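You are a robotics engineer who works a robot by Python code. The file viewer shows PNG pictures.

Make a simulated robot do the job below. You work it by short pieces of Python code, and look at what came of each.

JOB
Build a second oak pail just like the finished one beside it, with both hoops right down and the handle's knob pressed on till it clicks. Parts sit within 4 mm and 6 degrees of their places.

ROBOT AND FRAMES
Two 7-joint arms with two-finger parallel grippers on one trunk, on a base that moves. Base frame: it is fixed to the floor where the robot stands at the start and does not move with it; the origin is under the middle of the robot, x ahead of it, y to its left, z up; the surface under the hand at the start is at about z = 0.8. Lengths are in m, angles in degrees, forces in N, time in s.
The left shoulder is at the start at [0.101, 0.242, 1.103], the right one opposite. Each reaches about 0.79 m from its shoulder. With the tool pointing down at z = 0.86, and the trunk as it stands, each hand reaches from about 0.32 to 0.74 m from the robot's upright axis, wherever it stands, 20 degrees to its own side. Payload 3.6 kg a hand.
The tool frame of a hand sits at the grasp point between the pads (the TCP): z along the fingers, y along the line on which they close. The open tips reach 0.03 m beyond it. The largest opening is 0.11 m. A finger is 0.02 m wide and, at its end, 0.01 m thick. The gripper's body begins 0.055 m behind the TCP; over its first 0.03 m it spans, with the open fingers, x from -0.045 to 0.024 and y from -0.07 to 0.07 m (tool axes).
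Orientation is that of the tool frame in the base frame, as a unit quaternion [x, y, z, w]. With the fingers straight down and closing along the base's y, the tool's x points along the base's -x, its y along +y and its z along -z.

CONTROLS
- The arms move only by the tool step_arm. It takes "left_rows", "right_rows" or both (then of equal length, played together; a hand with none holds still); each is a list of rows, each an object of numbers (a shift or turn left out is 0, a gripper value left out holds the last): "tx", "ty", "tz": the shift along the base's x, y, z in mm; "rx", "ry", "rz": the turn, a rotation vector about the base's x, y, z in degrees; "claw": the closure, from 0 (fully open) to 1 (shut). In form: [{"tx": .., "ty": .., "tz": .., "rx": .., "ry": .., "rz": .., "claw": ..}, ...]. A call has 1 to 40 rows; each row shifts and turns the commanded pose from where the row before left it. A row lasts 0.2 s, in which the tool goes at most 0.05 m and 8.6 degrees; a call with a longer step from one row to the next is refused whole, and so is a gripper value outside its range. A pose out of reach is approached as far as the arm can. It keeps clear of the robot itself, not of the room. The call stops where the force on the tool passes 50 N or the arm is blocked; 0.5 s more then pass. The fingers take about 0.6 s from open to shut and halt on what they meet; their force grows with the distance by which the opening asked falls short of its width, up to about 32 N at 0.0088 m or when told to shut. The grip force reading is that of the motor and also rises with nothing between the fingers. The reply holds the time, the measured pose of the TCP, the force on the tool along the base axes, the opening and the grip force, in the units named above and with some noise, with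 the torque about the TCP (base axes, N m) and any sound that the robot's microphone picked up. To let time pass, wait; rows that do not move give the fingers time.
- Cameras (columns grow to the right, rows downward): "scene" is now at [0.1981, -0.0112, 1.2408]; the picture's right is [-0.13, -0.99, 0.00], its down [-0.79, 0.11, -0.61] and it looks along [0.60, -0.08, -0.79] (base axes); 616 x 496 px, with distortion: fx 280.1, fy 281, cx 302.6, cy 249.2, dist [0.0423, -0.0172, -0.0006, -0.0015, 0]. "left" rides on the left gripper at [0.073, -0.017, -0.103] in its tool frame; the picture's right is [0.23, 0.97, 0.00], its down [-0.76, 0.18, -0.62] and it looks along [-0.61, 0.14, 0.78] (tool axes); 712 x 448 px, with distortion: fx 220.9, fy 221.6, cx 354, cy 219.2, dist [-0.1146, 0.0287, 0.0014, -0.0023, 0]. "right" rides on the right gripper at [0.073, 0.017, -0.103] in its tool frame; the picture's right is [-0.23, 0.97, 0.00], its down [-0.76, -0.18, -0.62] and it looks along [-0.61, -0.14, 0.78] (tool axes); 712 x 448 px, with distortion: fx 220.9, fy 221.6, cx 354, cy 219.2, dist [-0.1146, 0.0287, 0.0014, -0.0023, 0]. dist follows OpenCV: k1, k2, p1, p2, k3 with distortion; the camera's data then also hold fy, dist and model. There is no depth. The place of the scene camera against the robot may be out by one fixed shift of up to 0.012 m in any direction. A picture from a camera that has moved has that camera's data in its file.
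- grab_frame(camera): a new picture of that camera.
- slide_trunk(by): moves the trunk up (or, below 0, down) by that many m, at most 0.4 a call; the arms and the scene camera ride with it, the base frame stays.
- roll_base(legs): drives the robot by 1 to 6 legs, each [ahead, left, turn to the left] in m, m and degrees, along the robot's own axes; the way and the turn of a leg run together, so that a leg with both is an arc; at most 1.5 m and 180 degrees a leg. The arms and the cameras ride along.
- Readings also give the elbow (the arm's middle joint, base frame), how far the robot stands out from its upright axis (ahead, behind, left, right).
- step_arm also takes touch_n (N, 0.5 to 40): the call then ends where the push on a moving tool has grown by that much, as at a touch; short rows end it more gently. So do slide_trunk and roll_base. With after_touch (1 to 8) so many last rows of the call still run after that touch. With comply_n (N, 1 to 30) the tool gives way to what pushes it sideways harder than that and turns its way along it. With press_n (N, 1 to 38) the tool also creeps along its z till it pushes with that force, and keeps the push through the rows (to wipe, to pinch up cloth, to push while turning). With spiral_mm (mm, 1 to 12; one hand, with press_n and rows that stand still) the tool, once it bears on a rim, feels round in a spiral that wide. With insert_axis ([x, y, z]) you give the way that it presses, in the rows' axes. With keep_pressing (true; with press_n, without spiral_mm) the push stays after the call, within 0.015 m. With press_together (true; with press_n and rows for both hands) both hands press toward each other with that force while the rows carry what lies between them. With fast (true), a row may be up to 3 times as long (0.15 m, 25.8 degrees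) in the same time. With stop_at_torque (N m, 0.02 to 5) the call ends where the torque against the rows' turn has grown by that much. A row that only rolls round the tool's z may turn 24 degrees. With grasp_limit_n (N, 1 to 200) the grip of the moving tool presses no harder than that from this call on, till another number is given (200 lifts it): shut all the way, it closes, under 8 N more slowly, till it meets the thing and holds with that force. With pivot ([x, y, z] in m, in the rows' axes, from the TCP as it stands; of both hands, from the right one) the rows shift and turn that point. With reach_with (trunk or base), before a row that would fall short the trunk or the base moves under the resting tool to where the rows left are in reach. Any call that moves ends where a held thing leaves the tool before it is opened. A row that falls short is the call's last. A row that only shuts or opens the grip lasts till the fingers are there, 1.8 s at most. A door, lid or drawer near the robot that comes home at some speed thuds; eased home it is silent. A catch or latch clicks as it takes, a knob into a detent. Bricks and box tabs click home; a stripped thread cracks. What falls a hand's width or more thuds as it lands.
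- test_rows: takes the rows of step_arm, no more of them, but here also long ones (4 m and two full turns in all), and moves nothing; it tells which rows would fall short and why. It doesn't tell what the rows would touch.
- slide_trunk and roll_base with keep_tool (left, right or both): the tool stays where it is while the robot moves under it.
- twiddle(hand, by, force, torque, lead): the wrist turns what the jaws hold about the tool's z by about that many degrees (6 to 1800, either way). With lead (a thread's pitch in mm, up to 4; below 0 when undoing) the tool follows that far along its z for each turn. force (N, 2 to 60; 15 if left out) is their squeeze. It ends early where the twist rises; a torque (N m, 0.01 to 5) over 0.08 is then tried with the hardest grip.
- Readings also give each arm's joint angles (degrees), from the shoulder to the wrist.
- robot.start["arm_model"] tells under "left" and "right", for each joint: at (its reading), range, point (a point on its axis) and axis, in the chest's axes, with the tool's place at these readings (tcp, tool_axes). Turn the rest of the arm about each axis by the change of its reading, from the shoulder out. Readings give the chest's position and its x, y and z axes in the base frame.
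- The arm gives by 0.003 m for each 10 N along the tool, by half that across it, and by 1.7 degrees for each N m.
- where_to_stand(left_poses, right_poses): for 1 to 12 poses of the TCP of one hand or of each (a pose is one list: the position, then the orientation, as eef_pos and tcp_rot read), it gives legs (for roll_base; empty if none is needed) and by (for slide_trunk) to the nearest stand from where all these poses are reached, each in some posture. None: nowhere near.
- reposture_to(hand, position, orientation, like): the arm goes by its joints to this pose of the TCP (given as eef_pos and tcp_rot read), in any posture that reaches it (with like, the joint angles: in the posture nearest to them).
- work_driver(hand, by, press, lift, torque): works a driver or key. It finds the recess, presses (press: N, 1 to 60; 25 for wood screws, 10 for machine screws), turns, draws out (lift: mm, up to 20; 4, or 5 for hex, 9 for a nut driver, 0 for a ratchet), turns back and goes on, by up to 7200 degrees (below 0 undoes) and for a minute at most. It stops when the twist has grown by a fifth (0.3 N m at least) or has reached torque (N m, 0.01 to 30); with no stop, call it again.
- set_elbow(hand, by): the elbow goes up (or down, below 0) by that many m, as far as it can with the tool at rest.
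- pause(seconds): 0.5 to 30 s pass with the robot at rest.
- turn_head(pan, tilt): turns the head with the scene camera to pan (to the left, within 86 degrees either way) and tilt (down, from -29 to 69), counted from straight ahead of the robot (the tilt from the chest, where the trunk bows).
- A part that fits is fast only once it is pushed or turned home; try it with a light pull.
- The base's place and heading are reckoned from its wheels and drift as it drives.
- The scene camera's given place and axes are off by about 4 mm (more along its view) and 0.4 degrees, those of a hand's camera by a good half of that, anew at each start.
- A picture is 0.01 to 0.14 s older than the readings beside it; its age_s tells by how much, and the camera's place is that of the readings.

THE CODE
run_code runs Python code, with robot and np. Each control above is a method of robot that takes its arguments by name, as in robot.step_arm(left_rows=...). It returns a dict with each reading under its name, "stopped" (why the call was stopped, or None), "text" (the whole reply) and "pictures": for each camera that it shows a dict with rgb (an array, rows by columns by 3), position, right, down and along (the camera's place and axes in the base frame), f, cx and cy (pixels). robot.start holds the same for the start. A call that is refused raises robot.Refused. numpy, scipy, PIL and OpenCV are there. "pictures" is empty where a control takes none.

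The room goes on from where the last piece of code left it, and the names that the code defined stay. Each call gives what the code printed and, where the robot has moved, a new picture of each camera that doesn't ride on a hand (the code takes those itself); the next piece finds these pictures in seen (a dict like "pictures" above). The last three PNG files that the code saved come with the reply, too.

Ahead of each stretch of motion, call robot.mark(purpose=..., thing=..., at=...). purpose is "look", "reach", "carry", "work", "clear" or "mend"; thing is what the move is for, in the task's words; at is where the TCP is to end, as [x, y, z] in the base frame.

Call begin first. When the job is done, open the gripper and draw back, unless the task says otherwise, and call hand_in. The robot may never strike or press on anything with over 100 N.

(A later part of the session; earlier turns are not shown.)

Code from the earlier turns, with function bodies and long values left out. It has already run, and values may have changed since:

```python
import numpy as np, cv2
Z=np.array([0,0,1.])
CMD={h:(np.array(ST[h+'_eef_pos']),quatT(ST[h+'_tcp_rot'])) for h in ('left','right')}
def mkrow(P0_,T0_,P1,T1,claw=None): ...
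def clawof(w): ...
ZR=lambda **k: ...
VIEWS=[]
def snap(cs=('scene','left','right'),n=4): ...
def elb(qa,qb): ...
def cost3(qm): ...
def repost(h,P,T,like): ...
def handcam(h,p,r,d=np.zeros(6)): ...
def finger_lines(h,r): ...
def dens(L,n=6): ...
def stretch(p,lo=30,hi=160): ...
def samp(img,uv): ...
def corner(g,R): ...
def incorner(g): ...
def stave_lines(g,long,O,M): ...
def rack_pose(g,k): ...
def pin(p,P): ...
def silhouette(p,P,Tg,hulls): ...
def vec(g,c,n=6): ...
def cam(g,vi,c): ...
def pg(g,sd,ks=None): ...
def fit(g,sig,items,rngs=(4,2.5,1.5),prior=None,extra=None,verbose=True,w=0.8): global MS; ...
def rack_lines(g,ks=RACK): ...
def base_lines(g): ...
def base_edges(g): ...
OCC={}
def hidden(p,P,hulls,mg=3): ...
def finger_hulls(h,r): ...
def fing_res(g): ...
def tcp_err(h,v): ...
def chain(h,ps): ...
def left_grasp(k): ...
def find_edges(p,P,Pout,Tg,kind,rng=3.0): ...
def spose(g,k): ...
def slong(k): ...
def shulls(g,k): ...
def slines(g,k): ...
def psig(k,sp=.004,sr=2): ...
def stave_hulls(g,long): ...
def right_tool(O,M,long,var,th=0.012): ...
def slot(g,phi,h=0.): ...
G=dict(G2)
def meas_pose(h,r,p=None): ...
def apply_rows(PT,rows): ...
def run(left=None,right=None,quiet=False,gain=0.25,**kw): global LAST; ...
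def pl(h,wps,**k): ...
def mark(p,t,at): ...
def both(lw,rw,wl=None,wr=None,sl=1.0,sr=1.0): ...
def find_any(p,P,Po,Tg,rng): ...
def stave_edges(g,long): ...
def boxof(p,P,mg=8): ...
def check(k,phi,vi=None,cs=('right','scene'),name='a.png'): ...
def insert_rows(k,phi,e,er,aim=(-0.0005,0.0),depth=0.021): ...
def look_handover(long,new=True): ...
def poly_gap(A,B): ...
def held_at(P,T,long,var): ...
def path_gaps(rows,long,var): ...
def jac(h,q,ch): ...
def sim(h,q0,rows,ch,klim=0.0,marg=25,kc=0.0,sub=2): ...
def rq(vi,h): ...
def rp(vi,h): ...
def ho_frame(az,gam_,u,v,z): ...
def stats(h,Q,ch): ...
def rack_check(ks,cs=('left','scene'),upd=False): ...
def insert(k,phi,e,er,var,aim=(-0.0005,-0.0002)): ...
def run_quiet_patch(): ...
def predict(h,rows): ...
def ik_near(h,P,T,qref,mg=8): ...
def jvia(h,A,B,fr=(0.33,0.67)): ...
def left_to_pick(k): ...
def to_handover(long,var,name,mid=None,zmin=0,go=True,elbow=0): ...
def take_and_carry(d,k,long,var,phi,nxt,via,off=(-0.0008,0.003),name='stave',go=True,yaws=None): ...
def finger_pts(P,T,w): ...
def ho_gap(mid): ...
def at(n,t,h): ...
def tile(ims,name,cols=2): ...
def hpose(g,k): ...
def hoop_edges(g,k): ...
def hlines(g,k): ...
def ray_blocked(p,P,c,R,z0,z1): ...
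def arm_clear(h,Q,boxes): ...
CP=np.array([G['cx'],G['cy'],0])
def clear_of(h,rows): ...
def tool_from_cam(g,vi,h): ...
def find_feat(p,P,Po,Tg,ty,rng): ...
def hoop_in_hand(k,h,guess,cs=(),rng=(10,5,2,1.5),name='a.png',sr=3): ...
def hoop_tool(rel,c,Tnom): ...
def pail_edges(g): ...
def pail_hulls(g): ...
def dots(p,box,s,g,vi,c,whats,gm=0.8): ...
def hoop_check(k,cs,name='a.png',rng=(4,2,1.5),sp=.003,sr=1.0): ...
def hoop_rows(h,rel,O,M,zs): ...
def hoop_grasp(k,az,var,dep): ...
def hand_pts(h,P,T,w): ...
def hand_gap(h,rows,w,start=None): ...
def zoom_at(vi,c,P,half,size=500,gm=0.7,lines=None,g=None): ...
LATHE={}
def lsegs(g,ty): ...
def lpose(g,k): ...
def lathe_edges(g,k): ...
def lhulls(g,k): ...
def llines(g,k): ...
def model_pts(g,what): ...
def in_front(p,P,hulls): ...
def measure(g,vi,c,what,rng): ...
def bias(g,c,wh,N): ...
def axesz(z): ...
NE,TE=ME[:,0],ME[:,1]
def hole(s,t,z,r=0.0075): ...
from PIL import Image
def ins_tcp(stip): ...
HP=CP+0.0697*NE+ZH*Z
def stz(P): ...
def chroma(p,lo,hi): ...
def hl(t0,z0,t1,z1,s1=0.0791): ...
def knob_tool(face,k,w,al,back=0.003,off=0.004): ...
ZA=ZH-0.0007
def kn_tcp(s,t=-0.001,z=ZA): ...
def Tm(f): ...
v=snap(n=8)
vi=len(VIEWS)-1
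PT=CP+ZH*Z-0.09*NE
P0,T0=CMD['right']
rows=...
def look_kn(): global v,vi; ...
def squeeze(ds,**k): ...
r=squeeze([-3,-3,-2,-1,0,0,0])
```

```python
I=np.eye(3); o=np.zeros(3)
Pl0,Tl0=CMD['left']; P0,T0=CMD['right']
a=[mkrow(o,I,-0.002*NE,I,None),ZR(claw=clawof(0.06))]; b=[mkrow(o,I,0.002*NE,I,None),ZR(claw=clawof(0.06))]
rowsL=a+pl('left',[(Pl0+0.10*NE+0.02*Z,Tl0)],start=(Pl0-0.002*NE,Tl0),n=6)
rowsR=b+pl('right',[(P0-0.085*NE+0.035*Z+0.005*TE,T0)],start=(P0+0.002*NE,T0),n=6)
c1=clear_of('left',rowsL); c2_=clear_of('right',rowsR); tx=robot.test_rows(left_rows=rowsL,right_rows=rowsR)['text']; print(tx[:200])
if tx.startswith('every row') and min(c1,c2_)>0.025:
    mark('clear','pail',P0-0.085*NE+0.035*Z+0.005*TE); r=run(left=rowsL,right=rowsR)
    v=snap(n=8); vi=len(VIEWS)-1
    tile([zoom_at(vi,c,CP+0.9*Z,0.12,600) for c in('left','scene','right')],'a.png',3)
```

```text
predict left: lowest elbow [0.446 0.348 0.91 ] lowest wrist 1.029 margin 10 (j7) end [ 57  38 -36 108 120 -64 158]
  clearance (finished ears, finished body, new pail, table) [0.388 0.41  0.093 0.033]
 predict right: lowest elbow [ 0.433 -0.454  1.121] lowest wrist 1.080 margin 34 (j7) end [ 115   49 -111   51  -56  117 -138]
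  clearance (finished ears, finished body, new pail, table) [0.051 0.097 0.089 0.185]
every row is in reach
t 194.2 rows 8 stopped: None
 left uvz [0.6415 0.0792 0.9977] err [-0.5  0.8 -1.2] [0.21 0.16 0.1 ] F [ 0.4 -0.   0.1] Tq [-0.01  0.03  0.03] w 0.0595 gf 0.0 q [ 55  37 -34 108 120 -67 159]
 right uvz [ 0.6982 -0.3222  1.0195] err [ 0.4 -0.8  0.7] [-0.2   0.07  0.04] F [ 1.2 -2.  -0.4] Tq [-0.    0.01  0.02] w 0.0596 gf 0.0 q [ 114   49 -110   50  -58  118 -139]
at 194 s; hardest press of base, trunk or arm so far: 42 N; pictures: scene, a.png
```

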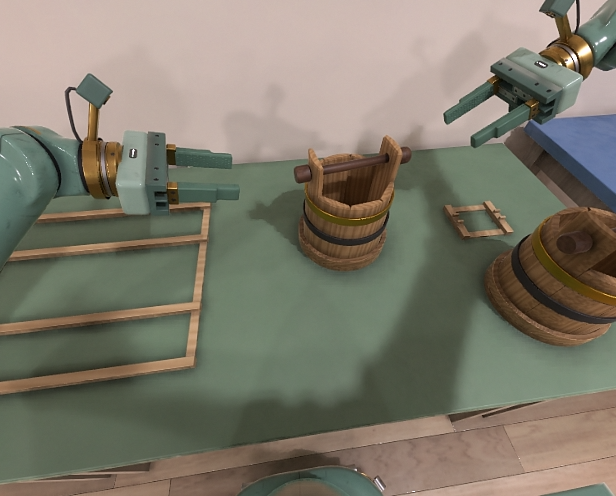

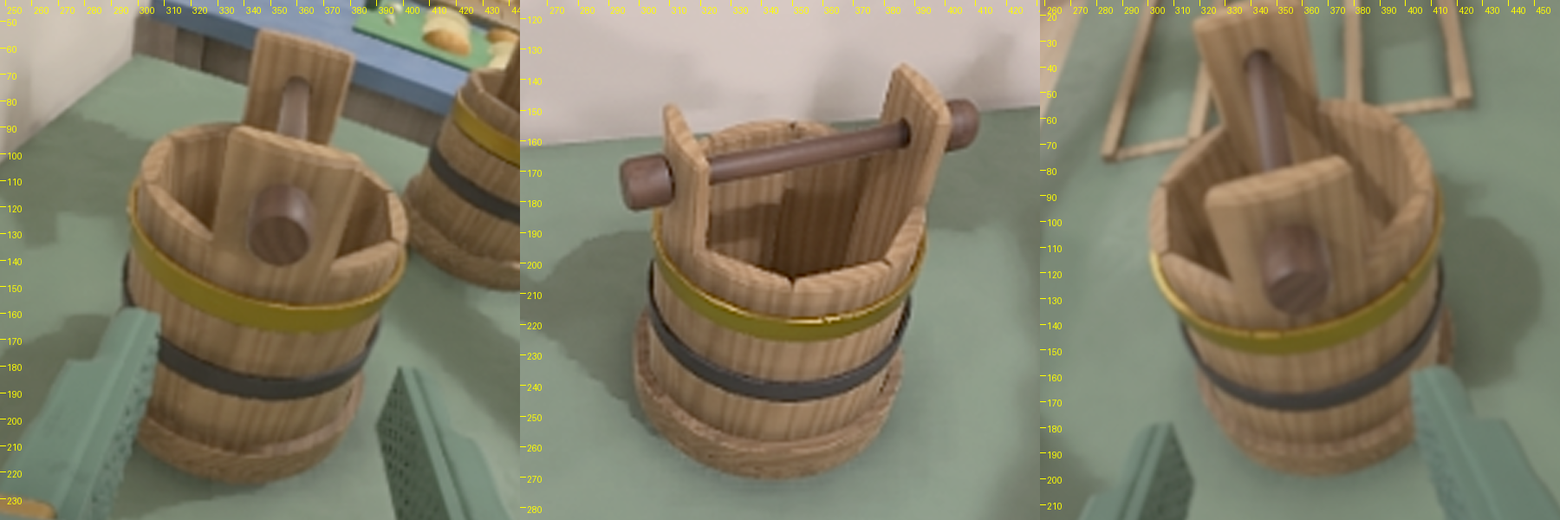

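```python
for k,nm in(('hK','a.png'),('hY','b.png')):
    O,M,g=hoop_check(k,('scene','left','right'),nm)
LATHE['kn']=('N',CP-0.0742*NE+ZA*Z,axesz(-NE))
OCC['han']=OCC['kn']=pail_hulls(g)
sg={'han0':.0007,'han1':.0007,'han2':.003,'kn0':.0007,'kn1':.0007,'kn2':.003}
g2,sd=fit(g,sg,[(vi,'scene','han'),(vi,'scene','kn')],(3,2,1.5),w=0.6)
O,M=lpose(g2,'han'); print('head inner face',stz(O+G['Hl']*M[:,2]),'rod shoulder',stz(O+(G['Hl']+G['Rl'])*M[:,2]),'knob face',stz(lpose(g2,'kn')[0]))
i0=[i for i,w in enumerate(VIEWS) if 'scene' in w and abs(w['r']['robot x, y, heading'][0]-0.1076)<0.003][0]; print(i0)
A=VIEWS[i0]['scene']['rgb'].astype(float); B=v['scene']['rgb'].astype(float); B=B*np.median(A)/np.median(B)
tile([Image.fromarray(A.astype(np.uint8)),Image.fromarray(np.clip(np.dstack([A[...,0],B[...,0],B[...,0]]),0,255).astype(np.uint8))],'c.png',2)
```

```text
cost 33.6 {(56, 'scene'): (146, 0.28), (56, 'left'): (112, 0.33), (56, 'right'): (127, 0.36)}
hoop centre - pail axis (u,v) mm [-0.1 -0.3] z 0.8688 axis lean (u,v) deg [-0.23 -0.43] sd [0.3 0.3 0.3 5.9 5.5] ptop,pR 0.8 -0.8
cost 40.0 {(56, 'scene'): (141, 0.33), (56, 'left'): (120, 0.36), (56, 'right'): (123, 0.41)}
hoop centre - pail axis (u,v) mm [0.2 0.2] z 0.9153 axis lean (u,v) deg [ 0.25 -0.34] sd [0.3 0.3 0.3 5.4 4.5] ptop,pR 1.0 -0.7
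cost 7.1 {(56, 'scene'): (62, 0.36)}
head inner face [70.8 -0.2 -0.5] rod shoulder [-71.9  -0.2  -0.5] knob face [-73.5  -0.1  -0.7]
3
at 194 s; hardest press of base, trunk or arm so far: 42 N; pictures: a.png, b.png, c.png
```

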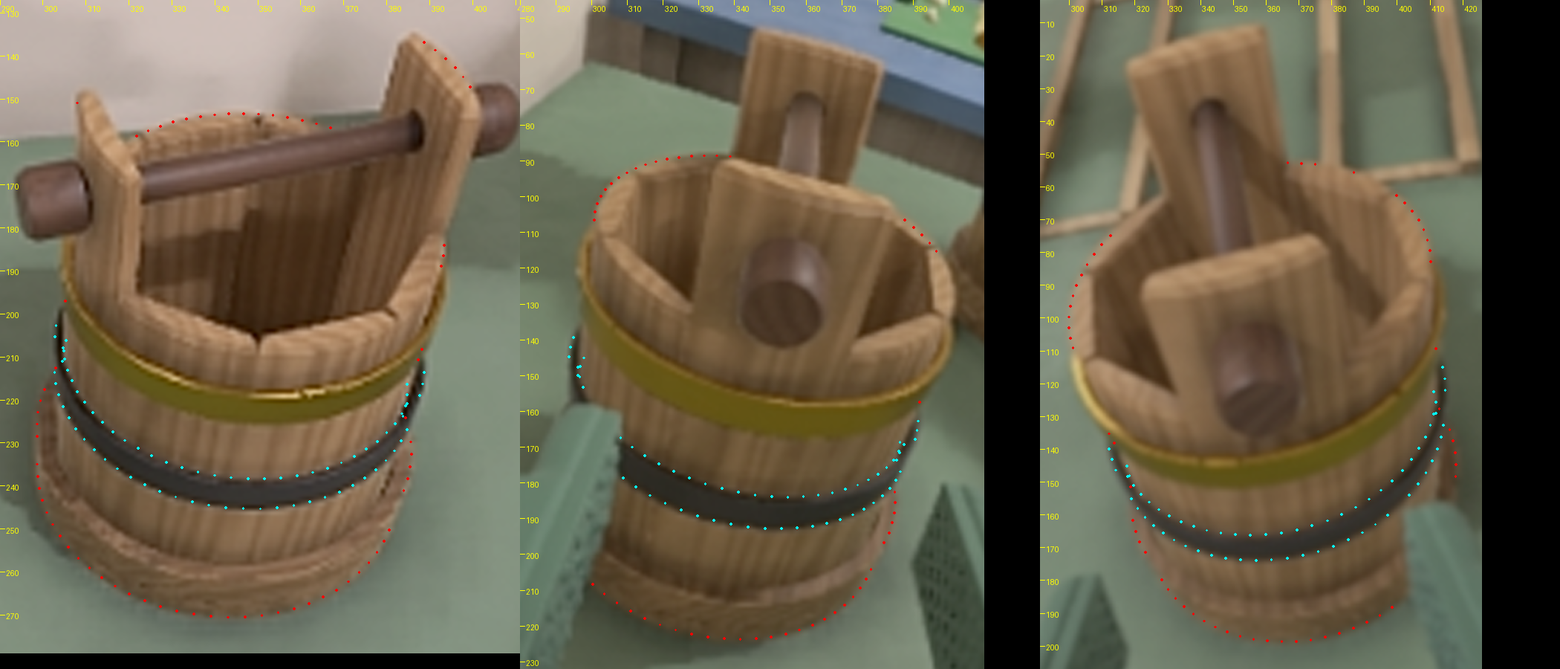

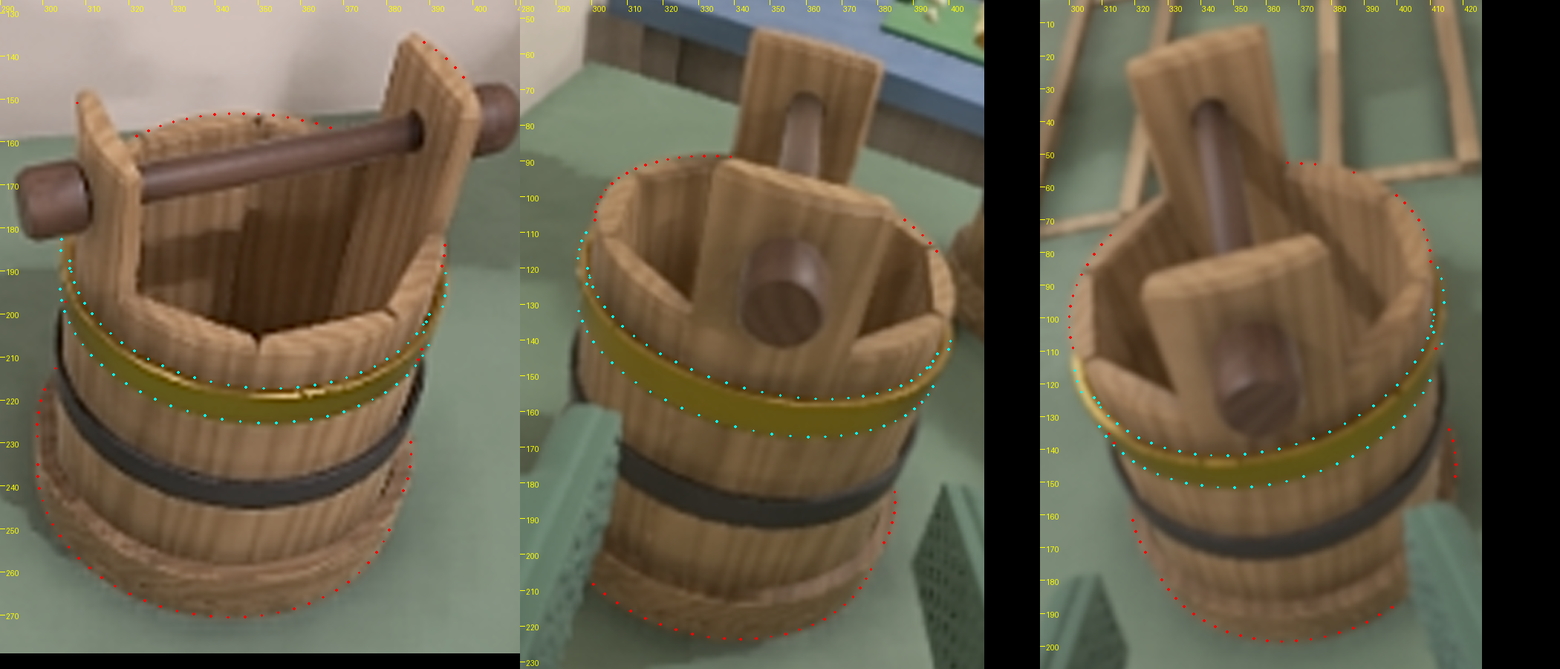

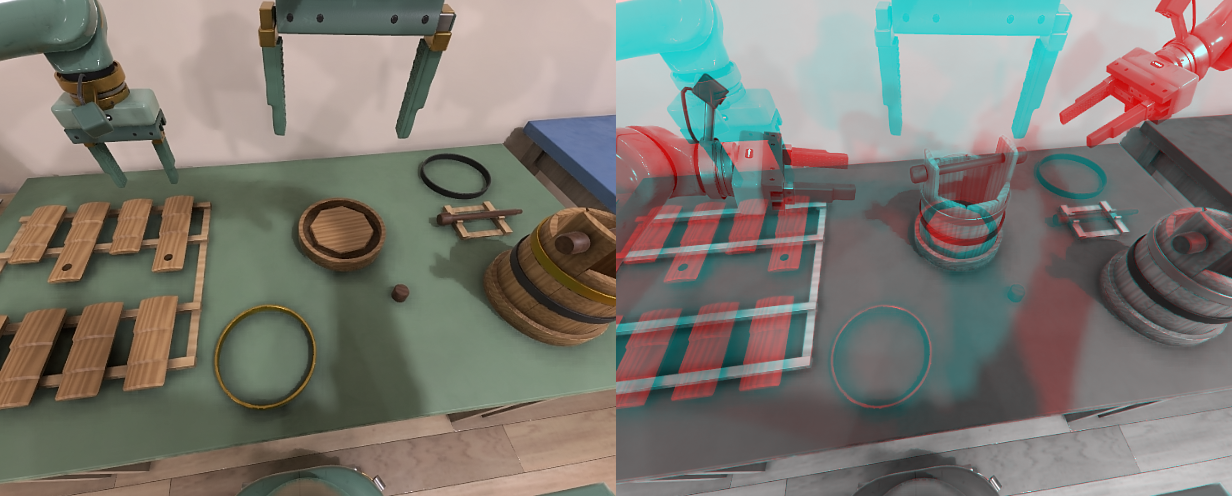

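Request:
hand_in()

```text
Handed in.
```

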